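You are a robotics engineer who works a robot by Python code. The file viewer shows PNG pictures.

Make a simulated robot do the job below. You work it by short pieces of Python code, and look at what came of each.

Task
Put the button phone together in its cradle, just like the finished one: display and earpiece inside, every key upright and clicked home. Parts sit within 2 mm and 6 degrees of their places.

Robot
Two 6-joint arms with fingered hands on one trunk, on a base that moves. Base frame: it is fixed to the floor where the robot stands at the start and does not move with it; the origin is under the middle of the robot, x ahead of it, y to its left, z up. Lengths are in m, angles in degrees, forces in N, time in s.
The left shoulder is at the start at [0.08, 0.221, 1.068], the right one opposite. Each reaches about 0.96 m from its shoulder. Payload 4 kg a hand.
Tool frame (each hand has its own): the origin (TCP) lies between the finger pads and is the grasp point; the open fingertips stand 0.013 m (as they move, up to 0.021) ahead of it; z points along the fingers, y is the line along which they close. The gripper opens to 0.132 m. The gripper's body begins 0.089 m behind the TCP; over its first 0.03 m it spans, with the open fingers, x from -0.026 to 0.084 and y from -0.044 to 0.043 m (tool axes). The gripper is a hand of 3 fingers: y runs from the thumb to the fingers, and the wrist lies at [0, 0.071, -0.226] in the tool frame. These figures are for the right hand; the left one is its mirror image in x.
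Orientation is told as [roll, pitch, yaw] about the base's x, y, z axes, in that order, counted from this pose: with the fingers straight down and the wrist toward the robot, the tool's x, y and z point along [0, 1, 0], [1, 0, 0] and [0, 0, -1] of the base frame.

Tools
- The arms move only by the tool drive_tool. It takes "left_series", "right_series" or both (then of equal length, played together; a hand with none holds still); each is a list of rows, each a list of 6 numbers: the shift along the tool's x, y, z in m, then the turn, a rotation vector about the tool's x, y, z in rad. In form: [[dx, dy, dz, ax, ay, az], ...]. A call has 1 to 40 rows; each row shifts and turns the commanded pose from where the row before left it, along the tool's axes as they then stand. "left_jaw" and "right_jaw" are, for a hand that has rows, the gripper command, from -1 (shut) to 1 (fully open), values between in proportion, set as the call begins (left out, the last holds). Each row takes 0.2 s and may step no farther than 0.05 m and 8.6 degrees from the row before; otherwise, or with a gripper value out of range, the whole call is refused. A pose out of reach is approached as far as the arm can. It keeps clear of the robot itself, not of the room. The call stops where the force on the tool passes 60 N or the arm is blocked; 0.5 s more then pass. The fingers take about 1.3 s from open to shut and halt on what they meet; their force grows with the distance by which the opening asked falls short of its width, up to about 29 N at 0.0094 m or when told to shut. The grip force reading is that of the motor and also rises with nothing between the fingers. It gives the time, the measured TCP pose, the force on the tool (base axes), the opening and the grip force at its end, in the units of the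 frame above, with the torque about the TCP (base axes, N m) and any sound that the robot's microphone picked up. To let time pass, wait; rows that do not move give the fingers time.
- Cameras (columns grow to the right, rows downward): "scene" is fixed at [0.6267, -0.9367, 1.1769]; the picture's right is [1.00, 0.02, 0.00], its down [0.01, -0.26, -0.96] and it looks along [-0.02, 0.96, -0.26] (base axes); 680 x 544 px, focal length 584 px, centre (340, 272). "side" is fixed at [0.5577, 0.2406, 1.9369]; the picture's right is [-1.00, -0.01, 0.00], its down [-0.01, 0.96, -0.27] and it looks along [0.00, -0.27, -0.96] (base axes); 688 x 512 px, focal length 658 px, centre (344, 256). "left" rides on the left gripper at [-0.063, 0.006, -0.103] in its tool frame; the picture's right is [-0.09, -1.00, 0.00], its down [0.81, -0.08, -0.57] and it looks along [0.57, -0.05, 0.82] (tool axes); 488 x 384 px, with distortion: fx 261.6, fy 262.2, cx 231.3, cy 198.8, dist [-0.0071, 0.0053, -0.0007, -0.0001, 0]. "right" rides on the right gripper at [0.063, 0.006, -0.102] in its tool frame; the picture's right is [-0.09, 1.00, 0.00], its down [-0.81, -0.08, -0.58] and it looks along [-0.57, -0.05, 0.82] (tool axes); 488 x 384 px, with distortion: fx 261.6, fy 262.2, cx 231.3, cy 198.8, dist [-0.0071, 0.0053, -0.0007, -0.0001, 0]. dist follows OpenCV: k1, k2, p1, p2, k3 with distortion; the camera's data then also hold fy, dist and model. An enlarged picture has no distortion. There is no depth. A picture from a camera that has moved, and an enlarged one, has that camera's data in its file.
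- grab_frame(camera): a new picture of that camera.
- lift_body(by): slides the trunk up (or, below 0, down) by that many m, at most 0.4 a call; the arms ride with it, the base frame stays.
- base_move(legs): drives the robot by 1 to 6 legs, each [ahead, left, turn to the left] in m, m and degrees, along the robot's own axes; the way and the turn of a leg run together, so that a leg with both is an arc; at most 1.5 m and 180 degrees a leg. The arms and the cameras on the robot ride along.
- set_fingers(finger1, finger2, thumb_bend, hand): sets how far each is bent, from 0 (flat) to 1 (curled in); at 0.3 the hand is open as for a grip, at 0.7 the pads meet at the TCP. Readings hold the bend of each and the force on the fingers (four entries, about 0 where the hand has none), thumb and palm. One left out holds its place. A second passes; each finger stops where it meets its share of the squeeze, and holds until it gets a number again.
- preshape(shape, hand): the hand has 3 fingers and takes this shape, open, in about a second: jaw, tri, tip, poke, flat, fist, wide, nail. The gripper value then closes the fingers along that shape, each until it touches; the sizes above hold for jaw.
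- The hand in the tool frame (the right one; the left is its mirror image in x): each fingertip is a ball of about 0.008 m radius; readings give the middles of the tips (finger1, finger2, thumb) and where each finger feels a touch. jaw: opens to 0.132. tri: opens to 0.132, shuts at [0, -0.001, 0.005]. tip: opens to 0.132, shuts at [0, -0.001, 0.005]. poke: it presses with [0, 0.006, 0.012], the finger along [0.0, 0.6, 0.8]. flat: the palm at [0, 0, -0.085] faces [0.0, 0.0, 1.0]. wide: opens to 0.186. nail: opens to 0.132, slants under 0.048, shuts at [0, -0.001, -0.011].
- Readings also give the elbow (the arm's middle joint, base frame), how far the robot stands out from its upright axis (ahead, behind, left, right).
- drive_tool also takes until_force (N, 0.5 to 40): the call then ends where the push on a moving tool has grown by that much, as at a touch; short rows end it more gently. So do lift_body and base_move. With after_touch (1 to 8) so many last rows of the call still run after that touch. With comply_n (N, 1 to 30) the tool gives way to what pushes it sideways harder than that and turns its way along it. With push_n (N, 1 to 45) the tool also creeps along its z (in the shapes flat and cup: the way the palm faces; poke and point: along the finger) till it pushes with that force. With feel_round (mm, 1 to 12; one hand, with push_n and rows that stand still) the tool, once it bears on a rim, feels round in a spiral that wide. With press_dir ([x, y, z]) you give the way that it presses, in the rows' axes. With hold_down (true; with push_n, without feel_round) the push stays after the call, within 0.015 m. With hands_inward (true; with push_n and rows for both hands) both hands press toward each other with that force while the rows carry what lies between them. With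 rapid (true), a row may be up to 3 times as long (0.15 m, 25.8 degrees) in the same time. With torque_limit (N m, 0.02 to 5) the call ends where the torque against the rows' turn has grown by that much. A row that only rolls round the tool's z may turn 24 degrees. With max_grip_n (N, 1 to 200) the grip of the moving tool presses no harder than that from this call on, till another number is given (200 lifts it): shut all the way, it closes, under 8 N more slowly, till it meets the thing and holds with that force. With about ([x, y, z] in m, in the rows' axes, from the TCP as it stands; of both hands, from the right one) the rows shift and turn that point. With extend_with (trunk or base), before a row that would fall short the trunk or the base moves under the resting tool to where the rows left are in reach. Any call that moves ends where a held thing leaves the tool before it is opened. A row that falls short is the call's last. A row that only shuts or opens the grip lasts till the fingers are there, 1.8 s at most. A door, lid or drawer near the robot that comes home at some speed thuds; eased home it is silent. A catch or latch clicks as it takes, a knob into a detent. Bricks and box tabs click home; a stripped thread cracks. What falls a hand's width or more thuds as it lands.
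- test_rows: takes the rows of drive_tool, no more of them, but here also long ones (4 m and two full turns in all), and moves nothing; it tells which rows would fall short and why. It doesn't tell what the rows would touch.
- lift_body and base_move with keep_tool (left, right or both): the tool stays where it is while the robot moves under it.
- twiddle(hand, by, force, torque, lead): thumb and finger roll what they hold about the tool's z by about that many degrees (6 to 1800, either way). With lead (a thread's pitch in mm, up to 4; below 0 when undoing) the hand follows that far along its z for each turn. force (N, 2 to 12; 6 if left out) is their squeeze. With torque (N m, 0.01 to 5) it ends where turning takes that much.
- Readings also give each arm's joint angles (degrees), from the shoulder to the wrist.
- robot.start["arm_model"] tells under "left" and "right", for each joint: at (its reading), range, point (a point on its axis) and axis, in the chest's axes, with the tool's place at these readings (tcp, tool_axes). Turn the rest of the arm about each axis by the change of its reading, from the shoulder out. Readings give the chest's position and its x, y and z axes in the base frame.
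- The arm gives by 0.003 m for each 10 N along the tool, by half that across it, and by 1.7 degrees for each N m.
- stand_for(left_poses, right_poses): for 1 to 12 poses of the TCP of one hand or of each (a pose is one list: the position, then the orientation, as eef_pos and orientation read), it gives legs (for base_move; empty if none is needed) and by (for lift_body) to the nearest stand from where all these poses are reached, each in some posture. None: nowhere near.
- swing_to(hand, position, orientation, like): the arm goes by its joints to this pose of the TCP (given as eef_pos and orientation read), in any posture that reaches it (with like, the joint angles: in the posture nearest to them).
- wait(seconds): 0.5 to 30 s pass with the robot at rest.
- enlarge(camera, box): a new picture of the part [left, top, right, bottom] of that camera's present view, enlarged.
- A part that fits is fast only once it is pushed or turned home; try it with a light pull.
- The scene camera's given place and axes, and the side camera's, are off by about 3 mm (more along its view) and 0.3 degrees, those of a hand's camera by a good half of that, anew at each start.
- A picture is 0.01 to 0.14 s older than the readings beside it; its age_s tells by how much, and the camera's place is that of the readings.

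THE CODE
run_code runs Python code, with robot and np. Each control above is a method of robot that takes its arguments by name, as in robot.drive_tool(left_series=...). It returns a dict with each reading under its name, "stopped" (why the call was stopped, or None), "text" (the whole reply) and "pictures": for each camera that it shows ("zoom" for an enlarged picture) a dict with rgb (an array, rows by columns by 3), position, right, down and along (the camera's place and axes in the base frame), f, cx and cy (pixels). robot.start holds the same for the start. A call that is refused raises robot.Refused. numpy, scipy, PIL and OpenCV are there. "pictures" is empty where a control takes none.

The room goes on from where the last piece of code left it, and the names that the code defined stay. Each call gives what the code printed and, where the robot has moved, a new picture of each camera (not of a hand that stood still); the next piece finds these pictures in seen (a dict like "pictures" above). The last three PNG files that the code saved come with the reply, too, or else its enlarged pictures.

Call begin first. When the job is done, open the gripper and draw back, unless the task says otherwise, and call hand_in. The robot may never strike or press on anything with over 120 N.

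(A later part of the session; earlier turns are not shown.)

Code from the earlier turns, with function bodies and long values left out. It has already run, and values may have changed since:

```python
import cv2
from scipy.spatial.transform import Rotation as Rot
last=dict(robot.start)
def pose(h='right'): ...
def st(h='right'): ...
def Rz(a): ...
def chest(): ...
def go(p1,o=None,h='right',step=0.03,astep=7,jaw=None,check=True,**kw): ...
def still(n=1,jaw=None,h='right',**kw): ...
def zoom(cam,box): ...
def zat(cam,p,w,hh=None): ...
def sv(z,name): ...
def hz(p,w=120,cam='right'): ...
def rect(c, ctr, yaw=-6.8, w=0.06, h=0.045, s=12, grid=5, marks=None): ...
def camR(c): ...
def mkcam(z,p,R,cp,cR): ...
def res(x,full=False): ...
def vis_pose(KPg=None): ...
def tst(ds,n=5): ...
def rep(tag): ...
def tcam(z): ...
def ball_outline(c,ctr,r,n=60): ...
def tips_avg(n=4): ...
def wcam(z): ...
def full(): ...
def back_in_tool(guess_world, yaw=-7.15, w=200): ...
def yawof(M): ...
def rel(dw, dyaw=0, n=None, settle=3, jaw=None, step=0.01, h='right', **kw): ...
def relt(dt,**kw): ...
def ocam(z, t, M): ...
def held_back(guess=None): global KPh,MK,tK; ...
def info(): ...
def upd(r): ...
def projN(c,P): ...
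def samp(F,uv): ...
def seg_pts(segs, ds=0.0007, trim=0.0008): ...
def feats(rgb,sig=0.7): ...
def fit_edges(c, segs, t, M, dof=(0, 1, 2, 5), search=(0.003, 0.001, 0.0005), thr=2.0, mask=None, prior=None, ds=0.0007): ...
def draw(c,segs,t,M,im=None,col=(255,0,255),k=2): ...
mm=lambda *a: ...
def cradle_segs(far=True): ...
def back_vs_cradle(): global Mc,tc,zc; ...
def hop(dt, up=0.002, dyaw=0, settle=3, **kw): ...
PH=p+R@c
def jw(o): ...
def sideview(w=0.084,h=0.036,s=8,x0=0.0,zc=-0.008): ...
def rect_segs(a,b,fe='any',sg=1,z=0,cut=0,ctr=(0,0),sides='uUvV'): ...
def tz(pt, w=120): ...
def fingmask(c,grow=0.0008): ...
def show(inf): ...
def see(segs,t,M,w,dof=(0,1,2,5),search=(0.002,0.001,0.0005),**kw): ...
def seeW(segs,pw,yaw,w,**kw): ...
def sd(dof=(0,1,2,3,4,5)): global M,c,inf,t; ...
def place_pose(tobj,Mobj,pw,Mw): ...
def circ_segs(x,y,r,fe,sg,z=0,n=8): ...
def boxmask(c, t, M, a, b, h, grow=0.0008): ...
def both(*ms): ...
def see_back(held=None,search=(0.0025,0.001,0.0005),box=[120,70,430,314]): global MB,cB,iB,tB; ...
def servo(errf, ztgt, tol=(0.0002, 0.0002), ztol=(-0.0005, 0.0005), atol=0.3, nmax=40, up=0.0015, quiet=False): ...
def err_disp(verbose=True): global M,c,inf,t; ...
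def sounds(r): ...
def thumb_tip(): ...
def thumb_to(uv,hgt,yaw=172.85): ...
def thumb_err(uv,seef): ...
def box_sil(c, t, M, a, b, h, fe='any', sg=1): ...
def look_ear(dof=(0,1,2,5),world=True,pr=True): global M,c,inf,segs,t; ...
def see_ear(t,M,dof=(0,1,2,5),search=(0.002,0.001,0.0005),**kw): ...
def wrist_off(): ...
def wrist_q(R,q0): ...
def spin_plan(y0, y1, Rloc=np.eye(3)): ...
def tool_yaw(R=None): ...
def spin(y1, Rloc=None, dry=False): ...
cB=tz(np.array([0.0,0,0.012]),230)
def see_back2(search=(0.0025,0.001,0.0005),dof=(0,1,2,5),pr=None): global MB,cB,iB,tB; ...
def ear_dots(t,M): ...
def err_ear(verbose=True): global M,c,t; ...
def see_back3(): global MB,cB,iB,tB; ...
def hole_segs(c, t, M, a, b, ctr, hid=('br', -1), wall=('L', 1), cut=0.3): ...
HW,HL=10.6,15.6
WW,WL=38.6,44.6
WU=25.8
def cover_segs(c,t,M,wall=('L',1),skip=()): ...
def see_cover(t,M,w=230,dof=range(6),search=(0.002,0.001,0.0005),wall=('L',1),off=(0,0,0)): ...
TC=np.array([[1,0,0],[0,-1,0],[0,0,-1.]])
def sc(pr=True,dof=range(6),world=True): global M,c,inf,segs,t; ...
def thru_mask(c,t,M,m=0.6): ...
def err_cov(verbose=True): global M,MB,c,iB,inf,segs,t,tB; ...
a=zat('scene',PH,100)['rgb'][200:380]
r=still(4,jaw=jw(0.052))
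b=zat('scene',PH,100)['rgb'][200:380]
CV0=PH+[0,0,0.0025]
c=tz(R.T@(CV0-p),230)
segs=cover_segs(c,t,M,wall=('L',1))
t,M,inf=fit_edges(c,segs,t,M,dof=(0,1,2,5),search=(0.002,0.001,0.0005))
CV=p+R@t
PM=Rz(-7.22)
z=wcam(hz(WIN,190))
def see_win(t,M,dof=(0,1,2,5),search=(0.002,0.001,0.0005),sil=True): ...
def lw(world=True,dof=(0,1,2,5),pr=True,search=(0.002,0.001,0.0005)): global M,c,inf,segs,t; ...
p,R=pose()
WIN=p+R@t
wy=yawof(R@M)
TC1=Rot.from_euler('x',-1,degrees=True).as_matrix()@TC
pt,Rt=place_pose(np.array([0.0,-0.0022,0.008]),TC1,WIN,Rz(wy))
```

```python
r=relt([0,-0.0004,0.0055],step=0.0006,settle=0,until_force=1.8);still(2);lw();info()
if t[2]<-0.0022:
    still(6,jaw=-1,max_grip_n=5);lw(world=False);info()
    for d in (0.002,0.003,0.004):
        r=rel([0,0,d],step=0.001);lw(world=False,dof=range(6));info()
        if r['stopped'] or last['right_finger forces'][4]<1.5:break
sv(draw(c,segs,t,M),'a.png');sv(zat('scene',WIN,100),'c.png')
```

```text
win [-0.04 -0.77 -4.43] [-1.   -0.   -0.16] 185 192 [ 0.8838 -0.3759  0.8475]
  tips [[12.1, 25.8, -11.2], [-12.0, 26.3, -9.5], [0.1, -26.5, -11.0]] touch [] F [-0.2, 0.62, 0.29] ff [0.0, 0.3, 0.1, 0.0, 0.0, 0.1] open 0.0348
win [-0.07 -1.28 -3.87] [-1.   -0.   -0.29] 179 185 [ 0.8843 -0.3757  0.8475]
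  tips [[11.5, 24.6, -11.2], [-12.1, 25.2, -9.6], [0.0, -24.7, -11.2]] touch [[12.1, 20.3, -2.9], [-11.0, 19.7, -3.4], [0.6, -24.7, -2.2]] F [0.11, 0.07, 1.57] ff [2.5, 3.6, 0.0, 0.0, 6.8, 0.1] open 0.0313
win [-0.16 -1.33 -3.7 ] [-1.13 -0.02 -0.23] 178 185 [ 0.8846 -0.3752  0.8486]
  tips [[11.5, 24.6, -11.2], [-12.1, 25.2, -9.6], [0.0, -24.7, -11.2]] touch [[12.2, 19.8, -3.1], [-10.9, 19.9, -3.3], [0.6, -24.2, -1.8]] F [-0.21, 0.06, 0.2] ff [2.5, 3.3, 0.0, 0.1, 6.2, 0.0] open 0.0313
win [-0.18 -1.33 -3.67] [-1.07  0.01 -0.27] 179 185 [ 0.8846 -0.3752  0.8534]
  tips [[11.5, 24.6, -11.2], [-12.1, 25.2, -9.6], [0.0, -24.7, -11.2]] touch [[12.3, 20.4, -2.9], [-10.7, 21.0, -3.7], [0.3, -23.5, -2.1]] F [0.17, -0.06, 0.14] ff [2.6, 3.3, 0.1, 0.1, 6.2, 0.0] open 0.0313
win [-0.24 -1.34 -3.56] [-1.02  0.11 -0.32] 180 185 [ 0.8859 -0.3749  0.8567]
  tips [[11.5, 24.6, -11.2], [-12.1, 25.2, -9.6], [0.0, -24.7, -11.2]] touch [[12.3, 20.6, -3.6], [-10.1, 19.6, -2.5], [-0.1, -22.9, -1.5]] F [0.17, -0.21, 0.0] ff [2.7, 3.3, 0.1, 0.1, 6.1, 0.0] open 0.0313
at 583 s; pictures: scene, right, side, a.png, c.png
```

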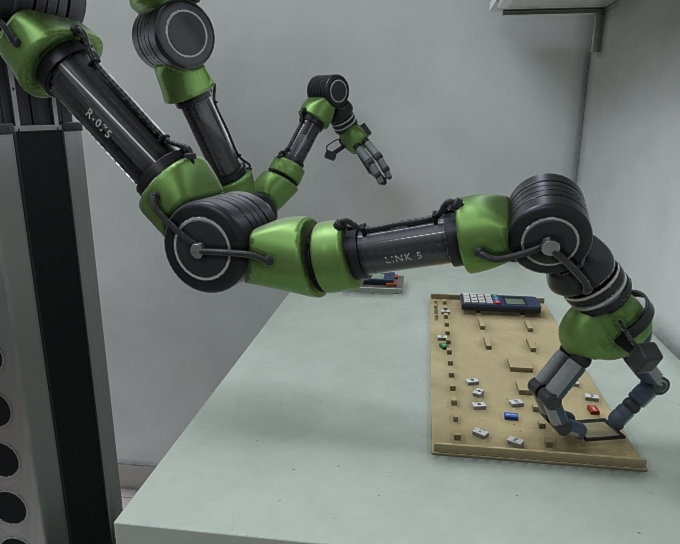

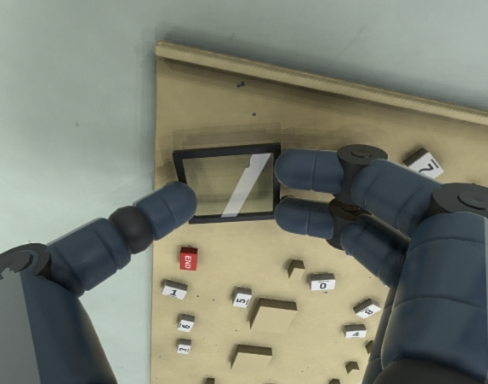

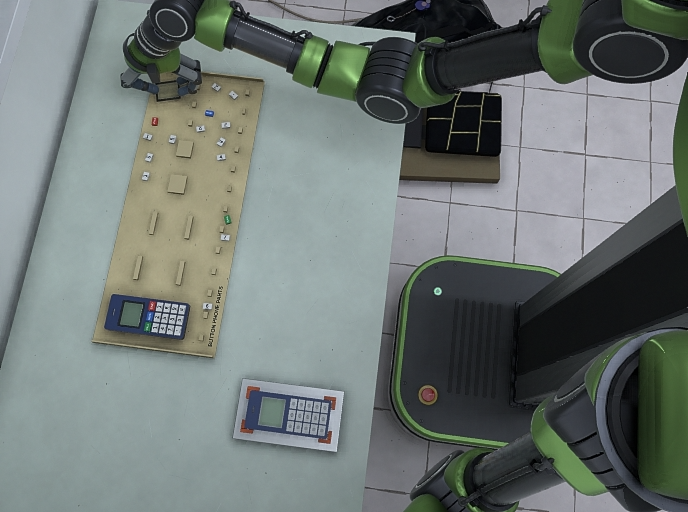

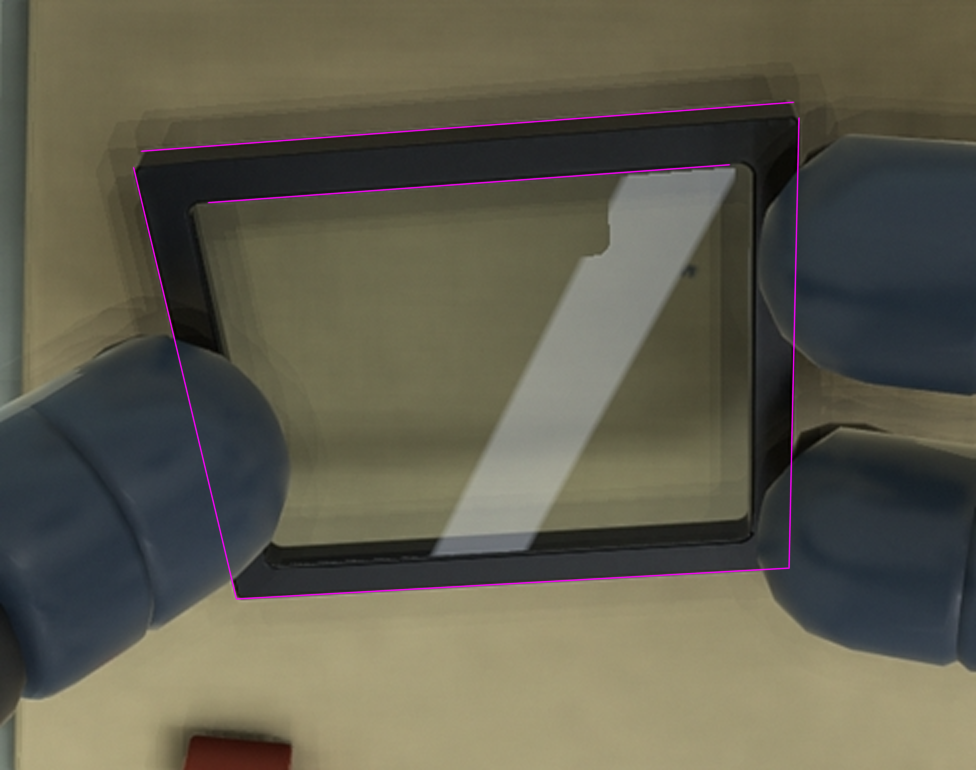

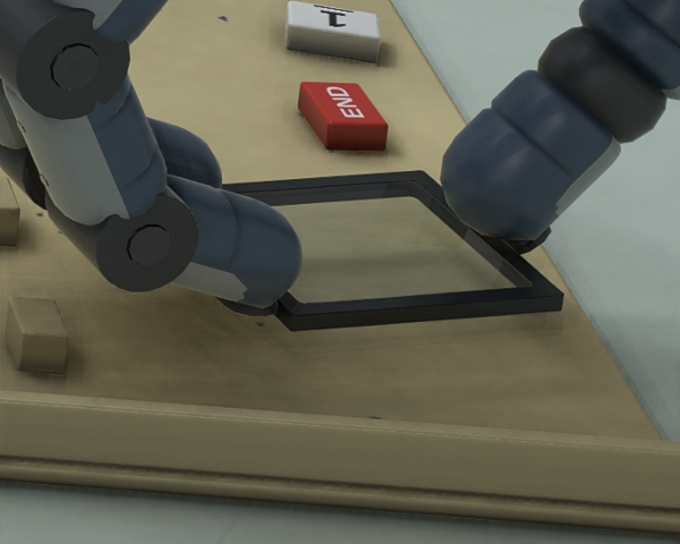

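```python
tW,MW=t.copy(),M.copy()
_feats=feats
def feats(rgb,sig=0.7):
    F=_feats(rgb,sig);g=F['im'].mean(2);F['I']=g*80/(g.mean()+1);return F
KEYS={}   # (row i, column j) -> name, for keys already in their holes
def phone_segs(c,t,M,skip=(),win=False):
    S_=[]
    for i in range(-2,3):
        for j in (-1,0,1):
            if (i,j) not in skip and (i,j) not in KEYS:S_+=hole_segs(c,t,M,HW,HL,(-31.25+12.6*i,17.6*j),hid=('I',1),wall=('I',1))
    o=M.T@(c['position']-t)*1000
    if o[1]<29: S_+=rect_segs(131.3,59.7,'any',1,sides='V',cut=20)
    if o[1]>-29: S_+=rect_segs(131.3,59.7,'any',1,sides='v',cut=20)
    return S_
rel([0,0,0.03],step=0.006)
pt,Rt=place_pose(tW,MW,CV+PM@[0.0258,0,0.025],PM);go([0.80,-0.15,0.895],Rz(-40)@Rt,step=0.02);go(pt,Rt,step=0.02)
pt,Rt=place_pose(tW,MW,CV+PM@[0.0258,0,0.010],PM);go(pt,Rt,step=0.005);still(3)
def err_win(verbose=True):
    global t,M,c,inf,segs,tB,MB,iB,cB,sB
    t,M,inf,c,segs=see_win(tW,MW,dof=(0,1,5),search=(0.0006,0.0004))
    cB=tcam(zoom('right',[115,110,365,307]));p,R=pose();tB,MB=R.T@(CV-p),R.T@PM;sB=phone_segs(cB,tB,MB)
    tB,MB,iB=fit_edges(cB,sB,tB,MB,search=(0.003,0.001,0.0005),mask=both(fingmask(cB,0.0015),boxmask(cB,t,M,37.6,43.7,2.5)),thr=4)
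    e=MB.T@(t-tB)-[0.0258,0,0.0025];ang=np.degrees(Rot.from_matrix(MB.T@M).as_rotvec())
    if verbose:print('err',(e*1000).round(2),ang.round(2),'fit',inf['inl'],inf['n'],iB['inl'],iB['n'],'held',(t*1000).round(2),last.get('right_mean force'))
    return e,ang
e,ang=err_win()
relt(-MB@(e-[0,0,0.003]),dyaw=-ang[2],step=0.003);e,ang=err_win();print(show(inf),{k:v[0] for k,v in show(iB)['per'].items()})
sv(draw(cB,sB,tB,MB),'a.png');sv(draw(c,rect_segs(WW,WL,ctr=(WU,0)),tB,MB,draw(c,segs,t,M),(255,255,0)),'b.png')
```

```text
err [0.59 2.27 8.26] [-0.22 -0.09  0.35] fit 122 178 789 810 held [-0.31 -1.32 -3.56] [0.09, -0.28, -0.46]
err [0.2  0.76 2.96] [ 0.08  0.01 -0.29] fit 110 178 864 892 held [-0.3  -1.08 -3.57] [-0.07, 0.22, 0.12]
{'n': 178, 'N': 269, 'med': 0.34, 'inl': 110, 'per': {0: (-0.05, 47), 1: (-0.29, 54), 2: (0.02, 60), 3: (-0.01, 7), 4: (-0.34, 10)}} {0: -0.03, 1: -0.01, 2: -0.15, 3: -0.0, 4: -0.03, 5: 0.01, 6: 0.0, 7: -0.1, 8: -0.03, 9: 0.01, 10: 0.03, 11: 0.1, 12: -0.03, 13: -0.01, 14: 0.23, 15: -0.03, 16: -0.03, 17: -0.01, 18: -0.0, 19: -0.09, 20: -0.03, 21: -0.01, 22: 0.03, 23: 0.06, 24: -0.02, 25: -0.02, 26: -0.09, 27: -0.05, 28: -0.02, 29: -0.01, 30: -0.01, 31: -0.13, 32: -0.01, 33: -0.01, 34: 0.03, 35: 0.07, 36: -0.0, 37: -0.03, 38: 0.11, 39: -0.03, 40: -0.01, 41: -0.03, 42: -0.01, 43: -0.1, 44: -0.01, 45: -0.02, 46: 0.02, 47: 0.04, 48: 0.01, 49: -0.05, 50: -0.2, 51: -0.03, 52: 0.0, 53: -0.04, 54: -0.01, 55: 0.02, 56: 0.01, 57: -0.05, 58: 0.03, 59: 0.02, 60: 0.03, 61: 0.02}
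at 595 s; pictures: scene, right, side, a.png, b.png
```

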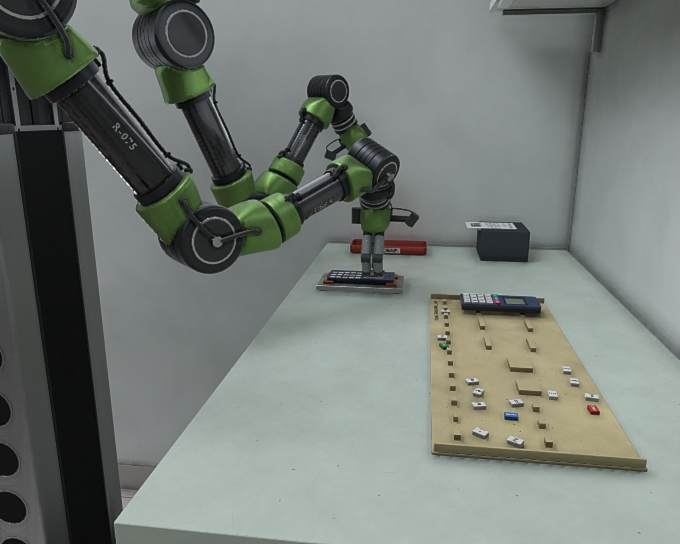

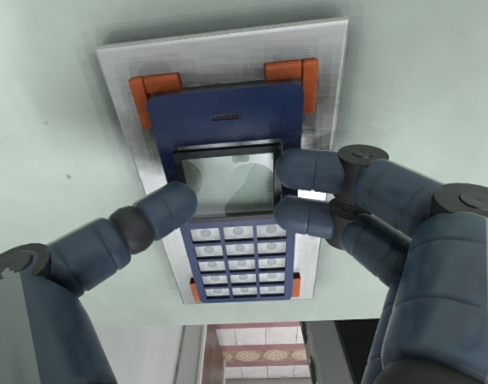

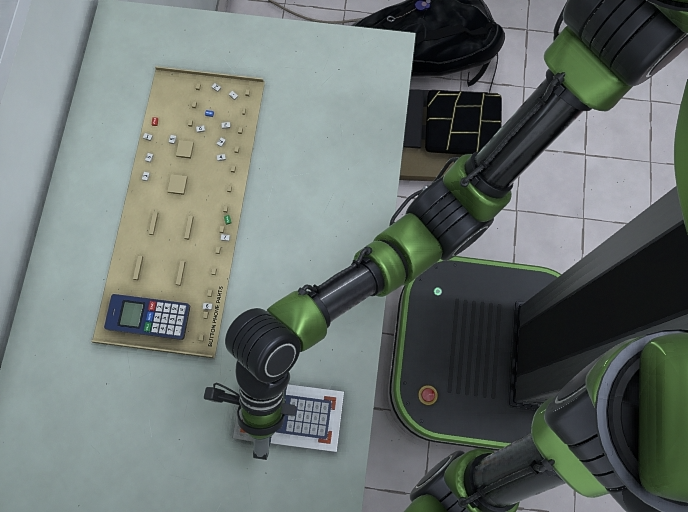

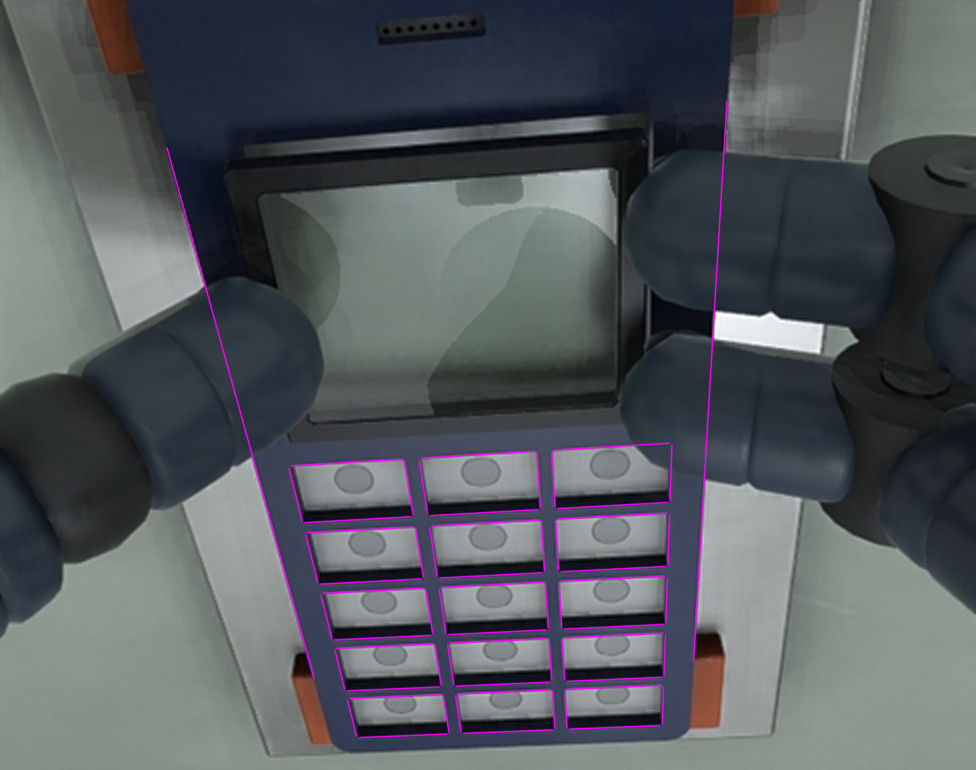

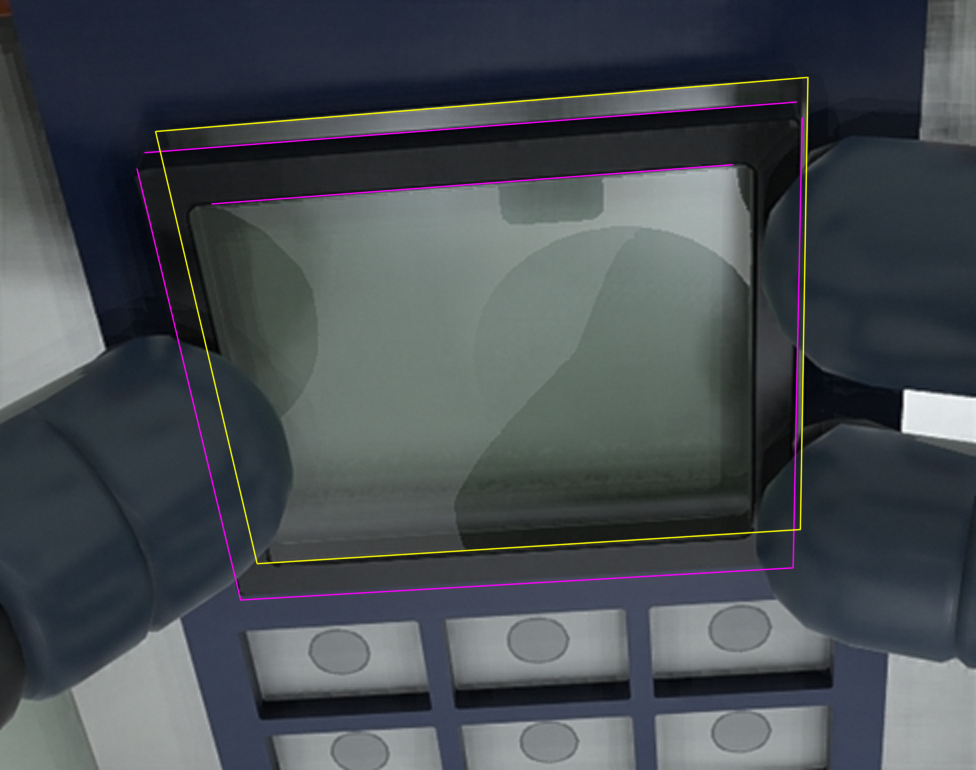

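```python
def err_win(verbose=True):
    global tB,MB,iB,cB,sB
    cB=tcam(zoom('right',[115,110,365,307]));p,R=pose();tB,MB=R.T@(CV-p),R.T@PM;sB=phone_segs(cB,tB,MB)+rect_segs(WW,WL,'any',1,ctr=(WU,0),sides='U',cut=4)[:0]
    tB,MB,iB=fit_edges(cB,sB,tB,MB,search=(0.003,0.001,0.0005),mask=both(fingmask(cB,0.0015),boxmask(cB,tW,MW,37.6,43.7,2.5)),thr=4)
    e=MB.T@(tW-tB)-[0.0258,0,0.0025];ang=np.degrees(Rot.from_matrix(MB.T@MW).as_rotvec())
    if verbose:print('err',(e*1000).round(2),ang.round(2),'fit',iB['inl'],iB['n'],last.get('right_mean force'))
    return e,ang
ok=servo(err_win,0.0011,tol=(0.00018,0.00018),ztol=(-0.0008,0.0004),atol=0.2,nmax=50)
e,ang=err_win();info();c=tz(tW,160)
sv(draw(c,rect_segs(WW,WL,ctr=(WU,0)),tB,MB,draw(c,rect_segs(37.6,43.7),tW,MW),(255,255,0)),'a.png')
if ok:
    r=still(4,jaw=jw(0.037));print(sounds(r));info()
    rel([0,0,0.006],step=0.002);err_win(False)
    c=tz(tB+MB@[0.0258,0,0],160);sv(draw(c,rect_segs(WW,WL,ctr=(WU,0)),tB,MB,col=(255,255,0)),'b.png')
    sv(cv2.resize(zat('scene',PH,100)['rgb'][150:400],None,fx=2,fy=2,interpolation=cv2.INTER_CUBIC),'c.png')
```

```text
not aligned [[0.2, -0.29, 2.07, -0.18], [-0.91, 0.09, 1.01, 0.31], [-0.67, -0.42, 1.38, 0.28], [-0.83, 1.12, 1.13, -0.18], [-0.63, 0.7, 1.35, -0.19], [-0.44, 0.25, 1.56, -0.19]]
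err [0.36 0.04 1.58] [-0.12 -0.09  0.34] fit 883 914 [-0.08, 0.26, -0.37]
  tips [[12.6, 25.5, -8.9], [-12.1, 24.4, -9.8], [-0.4, -23.3, -12.3]] touch [[12.2, 19.7, -2.7], [-10.8, 20.3, -1.5], [-0.5, -24.3, -2.0]] F [-0.08, 0.26, -0.37] ff [2.6, 3.0, 0.0, 0.0, 5.7, 0.0] open 0.0315
at 670 s; pictures: scene, side, a.png
```

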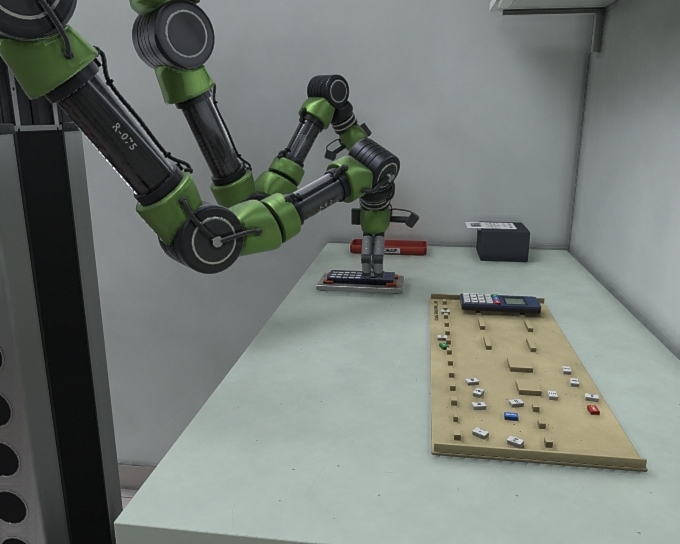

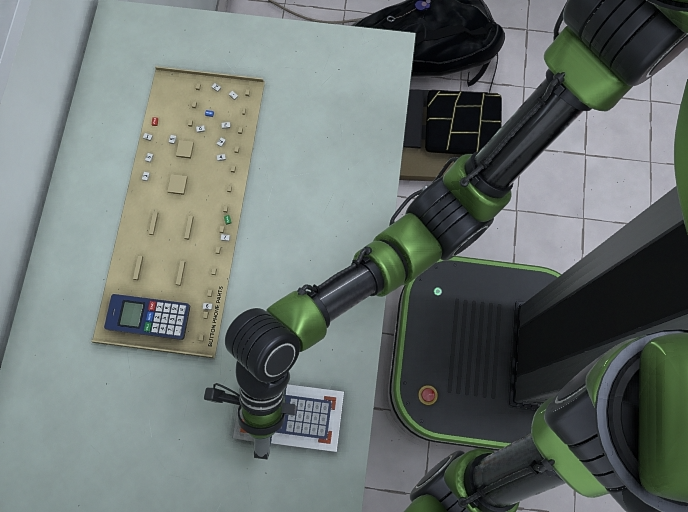

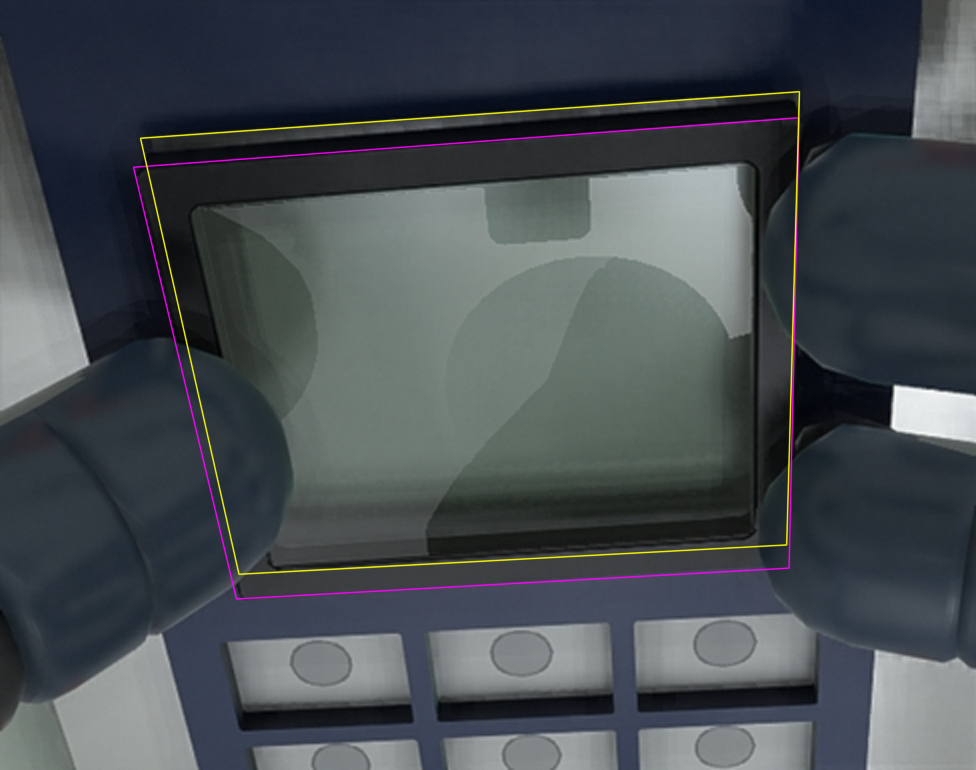

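```python
ok=servo(err_win,0.0011,tol=(0.00025,0.00025),ztol=(-0.0008,0.0006),atol=0.36,nmax=50)
e,ang=err_win();info();c=tz(tW,160)
if ok:
    r=still(4,jaw=jw(0.037));print(sounds(r));info()
    rel([0,0,0.006],step=0.002);err_win(False)
    c=tz(tB+MB@[0.0258,0,0],160);sv(draw(c,rect_segs(WW,WL,ctr=(WU,0)),tB,MB,col=(255,255,0)),'b.png')
    sv(cv2.resize(zat('scene',PH,100)['rgb'][150:400],None,fx=2,fy=2,interpolation=cv2.INTER_CUBIC),'c.png')
```

```text
aligned after 5 [[-0.08, -0.85, 2.0, -0.16], [-0.18, -0.28, 1.97, -0.2], [-0.22, -0.24, 1.41, -0.19]]
err [-0.22 -0.24  1.41] [-0.02  0.01 -0.19] fit 850 876 [-0.09, -0.34, 0.0]
  tips [[11.7, 23.6, -10.9], [-12.6, 23.8, -10.3], [-0.4, -24.6, -12.6]] touch [[12.0, 19.0, -3.9], [-10.6, 18.9, -3.0], [-0.1, -24.7, -0.3]] F [-0.09, -0.34, 0.0] ff [2.1, 2.8, 0.0, 0.0, 4.9, 0.0] open 0.0317
[]
  tips [[11.1, 25.5, -10.8], [-13.0, 28.0, -9.6], [0.1, -28.2, -12.1]] touch [] F [0.06, 0.08, 0.07] ff [0.0, 0.0, 0.1, 0.1, 0.0, 0.0] open 0.0367
at 681 s; pictures: scene, right, side, b.png, c.png
```

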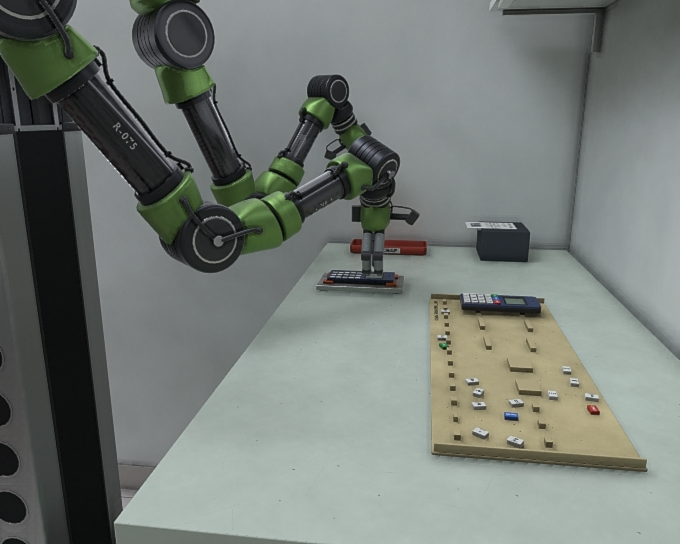

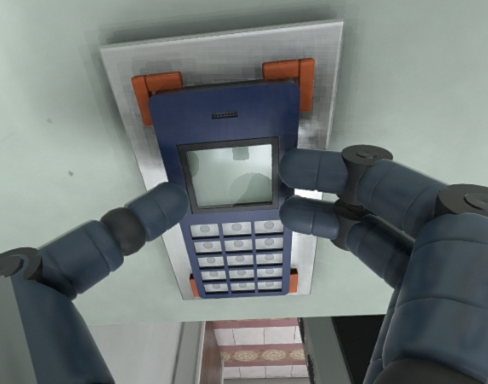

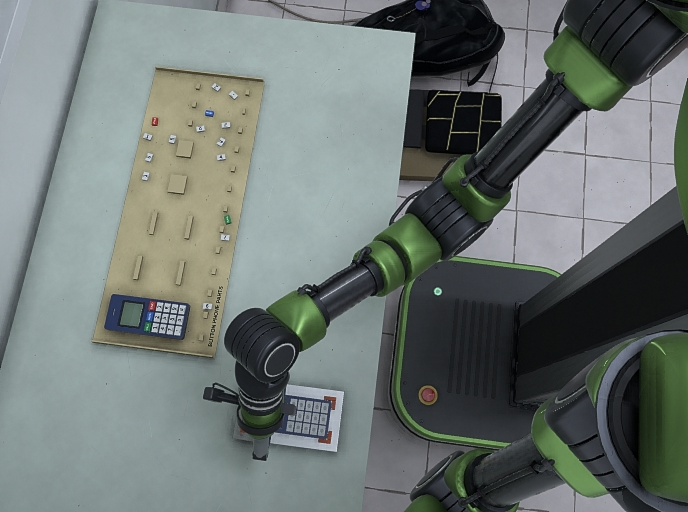

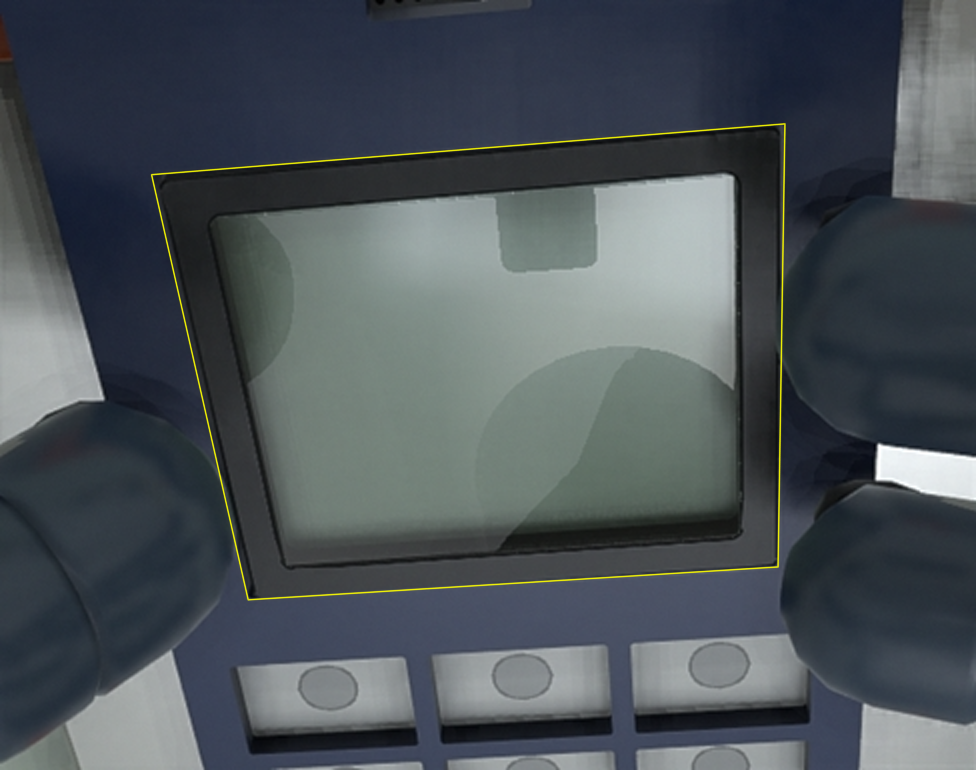

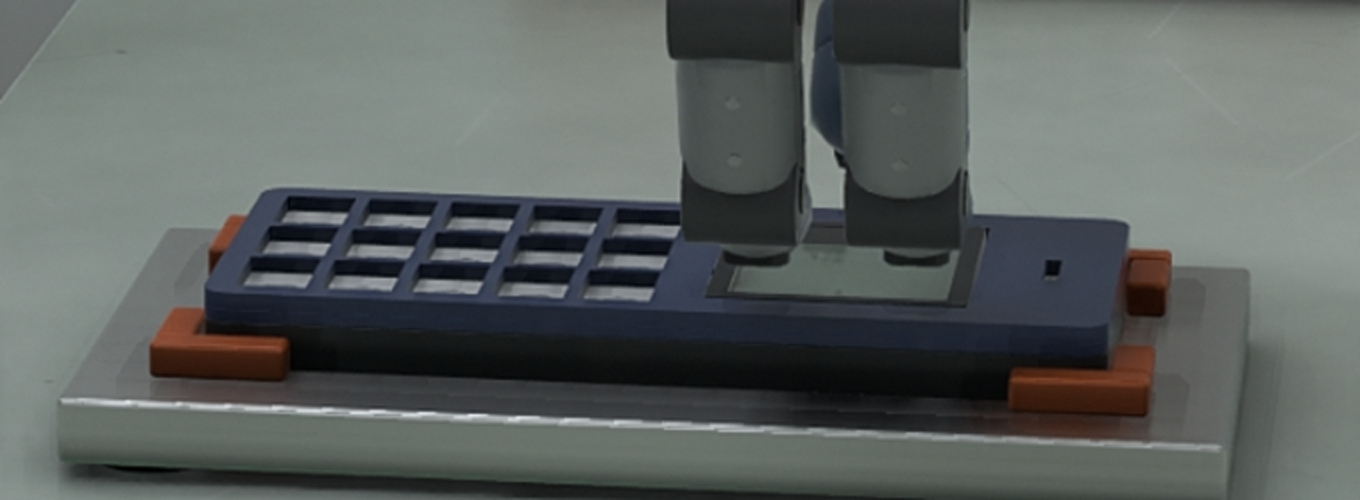

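```python
still(4,jaw=jw(0.010),max_grip_n=200)
err_win(False);relt(tB+MB@[0.0258,0,0]-[0,-0.002,0.002],step=0.003)
r=rel([0,0,-0.010],step=0.0007,settle=0,until_force=7);print(sounds(r));r=still(2);print(sounds(r));info()
r=rel([0,0,0.012],step=0.004);print(sounds(r));still(3,jaw=jw(0.04));err_win(False)
c=tz(tB+MB@[0.0258,0,0],160);sv(draw(c,rect_segs(WW,WL,ctr=(WU,0)),tB,MB,col=(255,255,0)),'b.png')
```

```text
STOPPED stopped in row 14 (right hand): the force on the tool changed by as much as was asked; the commanded pose now lies on the row's line, as far along as the tool got
['heard: snap', "stopped in row 14 (right hand): the force on the tool changed by as much as was asked; the commanded pose now lies on the row's line, as far along as the tool got"]
[]
  tips [[12.2, 12.8, -9.7], [-12.0, 12.7, -11.5], [-0.3, -14.7, -11.3]] touch [None, None, [-1.6, -12.0, -0.6]] F [0.4, -1.05, 3.4] ff [0.1, 0.1, 0.0, 0.1, 3.4, 0.0] open 0.0091
[]
at 690 s; pictures: scene, side, b.png
```

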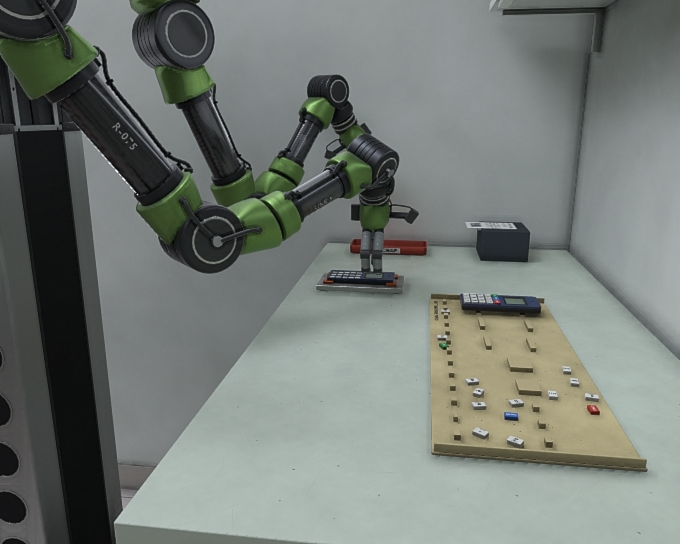

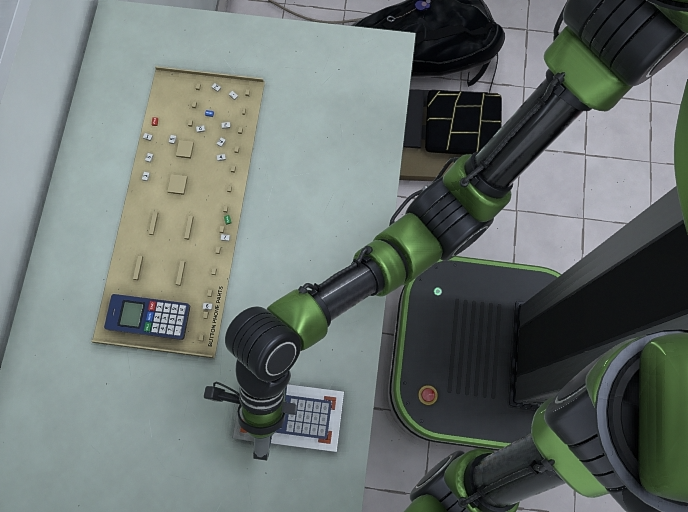

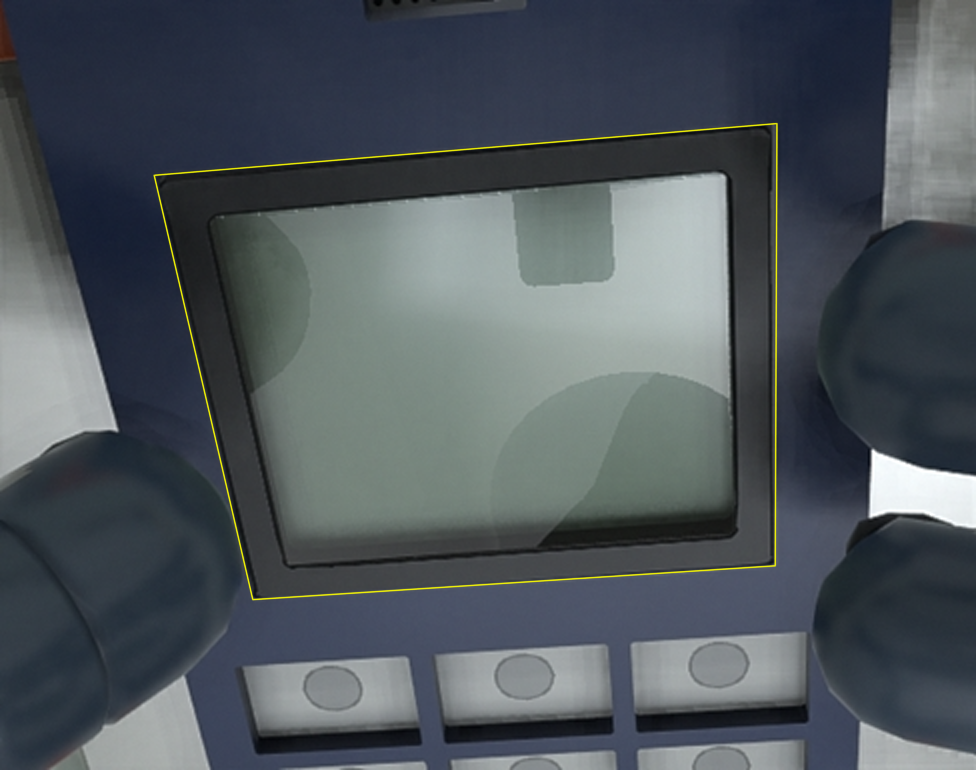

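```python
rel([0,0,0.02])
m1=zoom('side',[135,72,255,192]);m2=zoom('side',[175,165,265,255]);m3=zoom('side',[165,255,255,345])
sv(rect(m1,[0.83,-0.30,0.8473],yaw=0,w=0.21,h=0.22,s=5,grid=10),'a.png')
a=rect(m2,[0.76,-0.12,0.8473],yaw=0,w=0.07,h=0.12,s=7,grid=10);b=rect(m3,[0.78,0.01,0.8473],yaw=0,w=0.07,h=0.12,s=7,grid=10)
sv(np.hstack([a,b]),'b.png')
```

```text
at 691 s; pictures: scene, right, side, a.png, b.png
```

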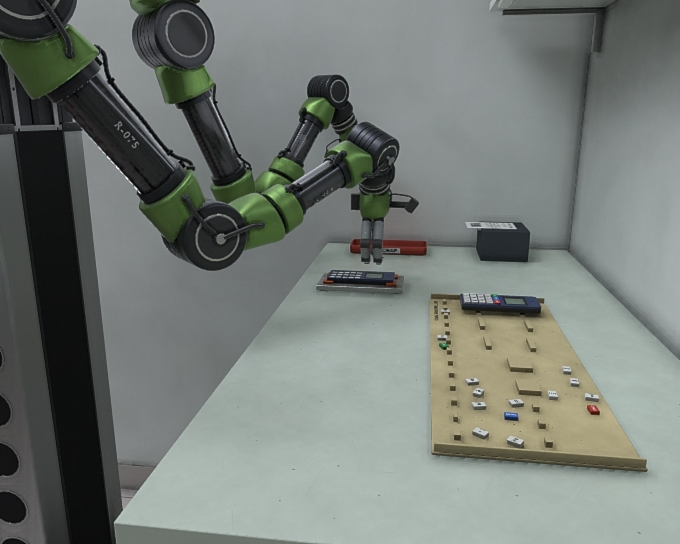

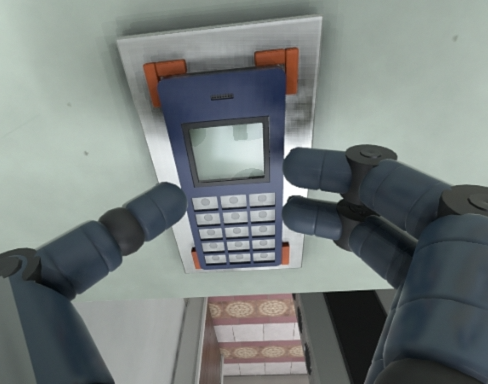

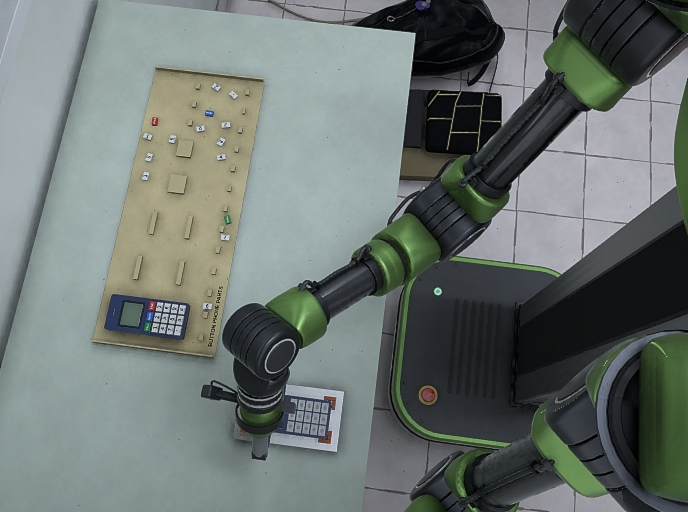

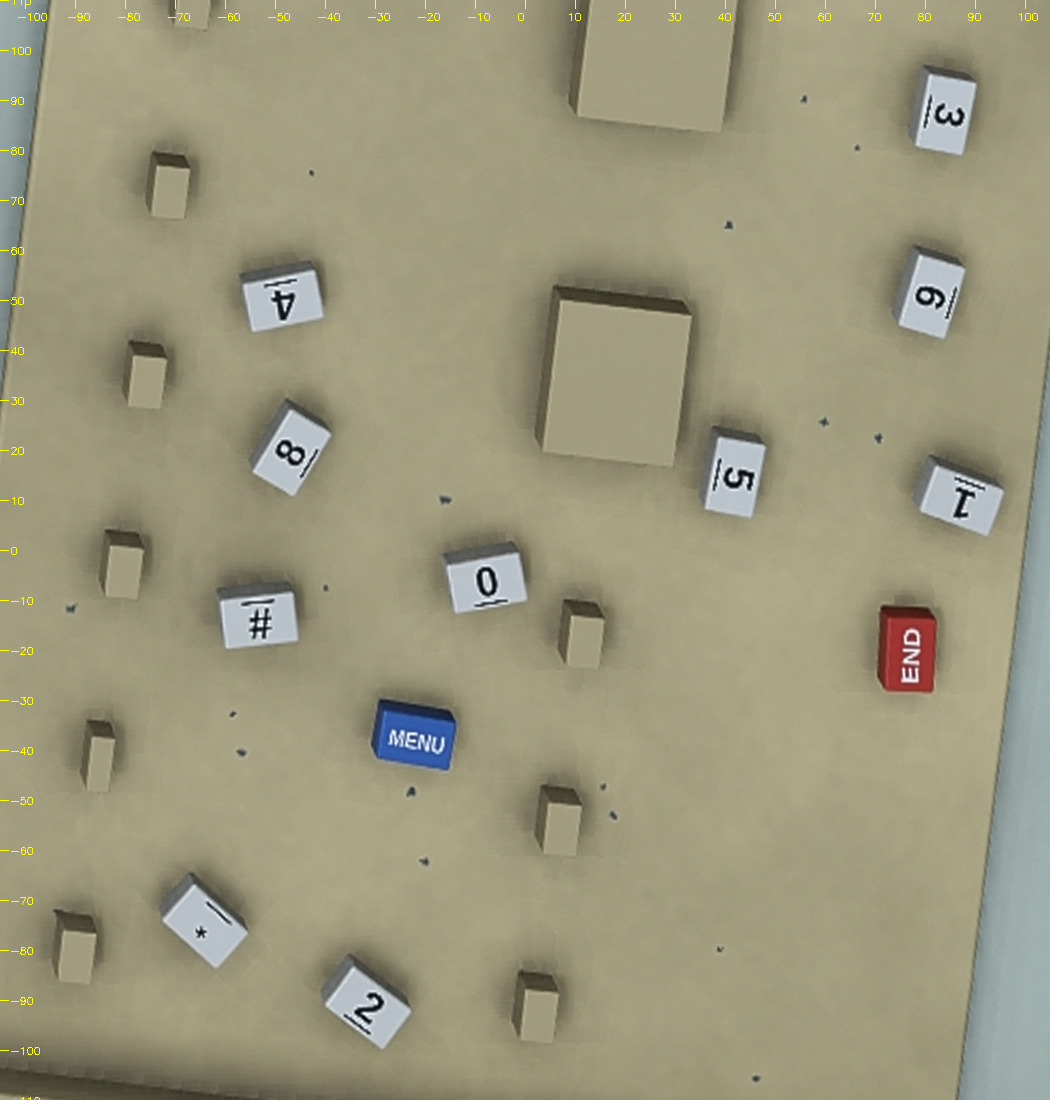

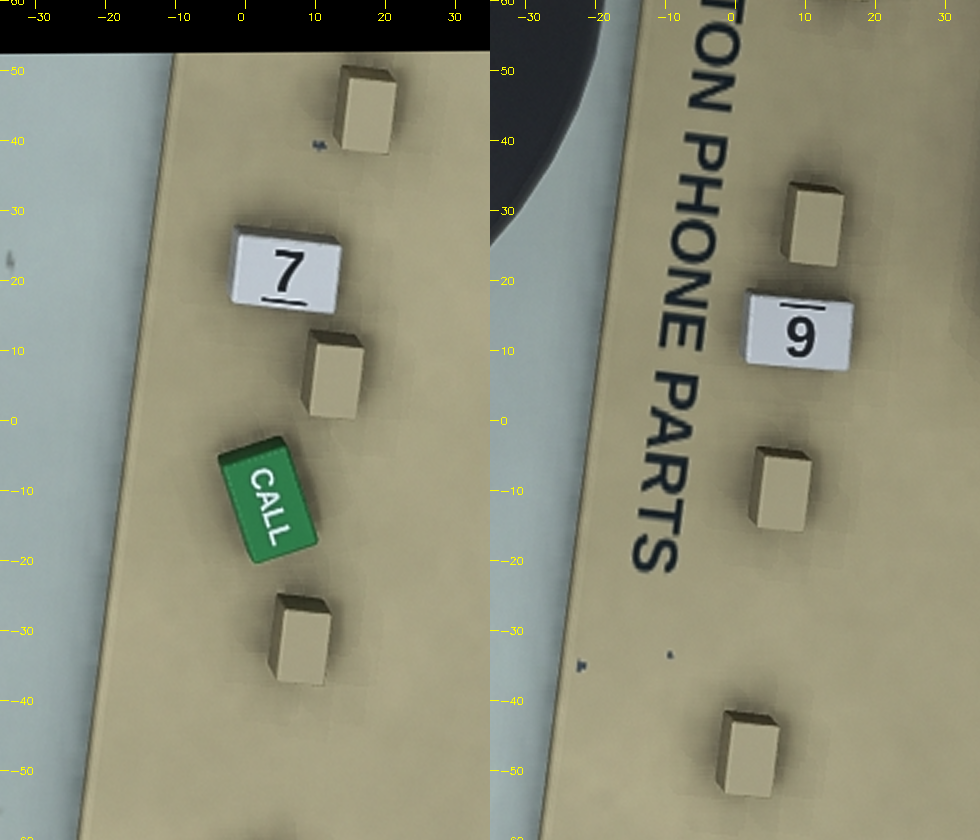

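```python
KP0={'3':(914.2,-212.8,-10),'9':(911.2,-249,163),'1':(917.4,-289.8,-112),'END':(907,-320.6,178),'5':(872.2,-285.2,-8),'0':(822.4,-306.4,100),'MENU':(808.2,-338.2,82),'#':(777,-313.8,-85),'8':(783.4,-280,147),'4':(781.8,-250,-79),'*':(766,-374.8,-133),'2':(798.6,-391,53),'7':(766,-99,85),'CALL':(763.6,-132,20),'6':(789.3,22.6,-94)}
sheet=[]
for k,(x_,y_,a_) in KP0.items():
    src=m1 if y_<-200 else (m2 if y_<-50 else m3)
    im=rect(src,[x_/1000,y_/1000,0.8473],yaw=a_-90,w=0.022,h=0.018,s=8,grid=0);cv2.putText(im,k,(2,14),0,0.5,(255,0,0),2);sheet.append(im)
sv(np.vstack([np.hstack(sheet[i:i+5]) for i in (0,5,10)]),'a.png')
KW={k:[np.array([x_/1000,y_/1000+0.005,0.8503]),a_] for k,(x_,y_,a_) in KP0.items()}
SLOT={}
for i,row in zip((2,1,0,-1,-2),(('CALL','MENU','END'),'123','456','789','*0#')):
    for j,k in zip((1,0,-1),row):SLOT[k]=(i,j)
FK=np.array([0.8552,0.0502,0.8658])
go([0.76,0.12,0.91],250);go(FK+[0.0,0,0.022],225);still(3,jaw=0.0);st()
cF=wcam(hz(FK,150));sv(rect(cF,FK,yaw=-7.15,w=0.075,h=0.062,s=16),'b.png')
```

```text
t=695.2 right pos [0.8565, 0.0474, 0.8911] ori [0.2, -0.2, -135.2] F [-0.2, 0.9, -0.4] open 0.0662 grip 0.2 q [-27.5, 39.5, 0.0, 68.5, 16.2, -71.2, 155.3] stopped None
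at 695 s; pictures: scene, right, side, a.png, b.png
```

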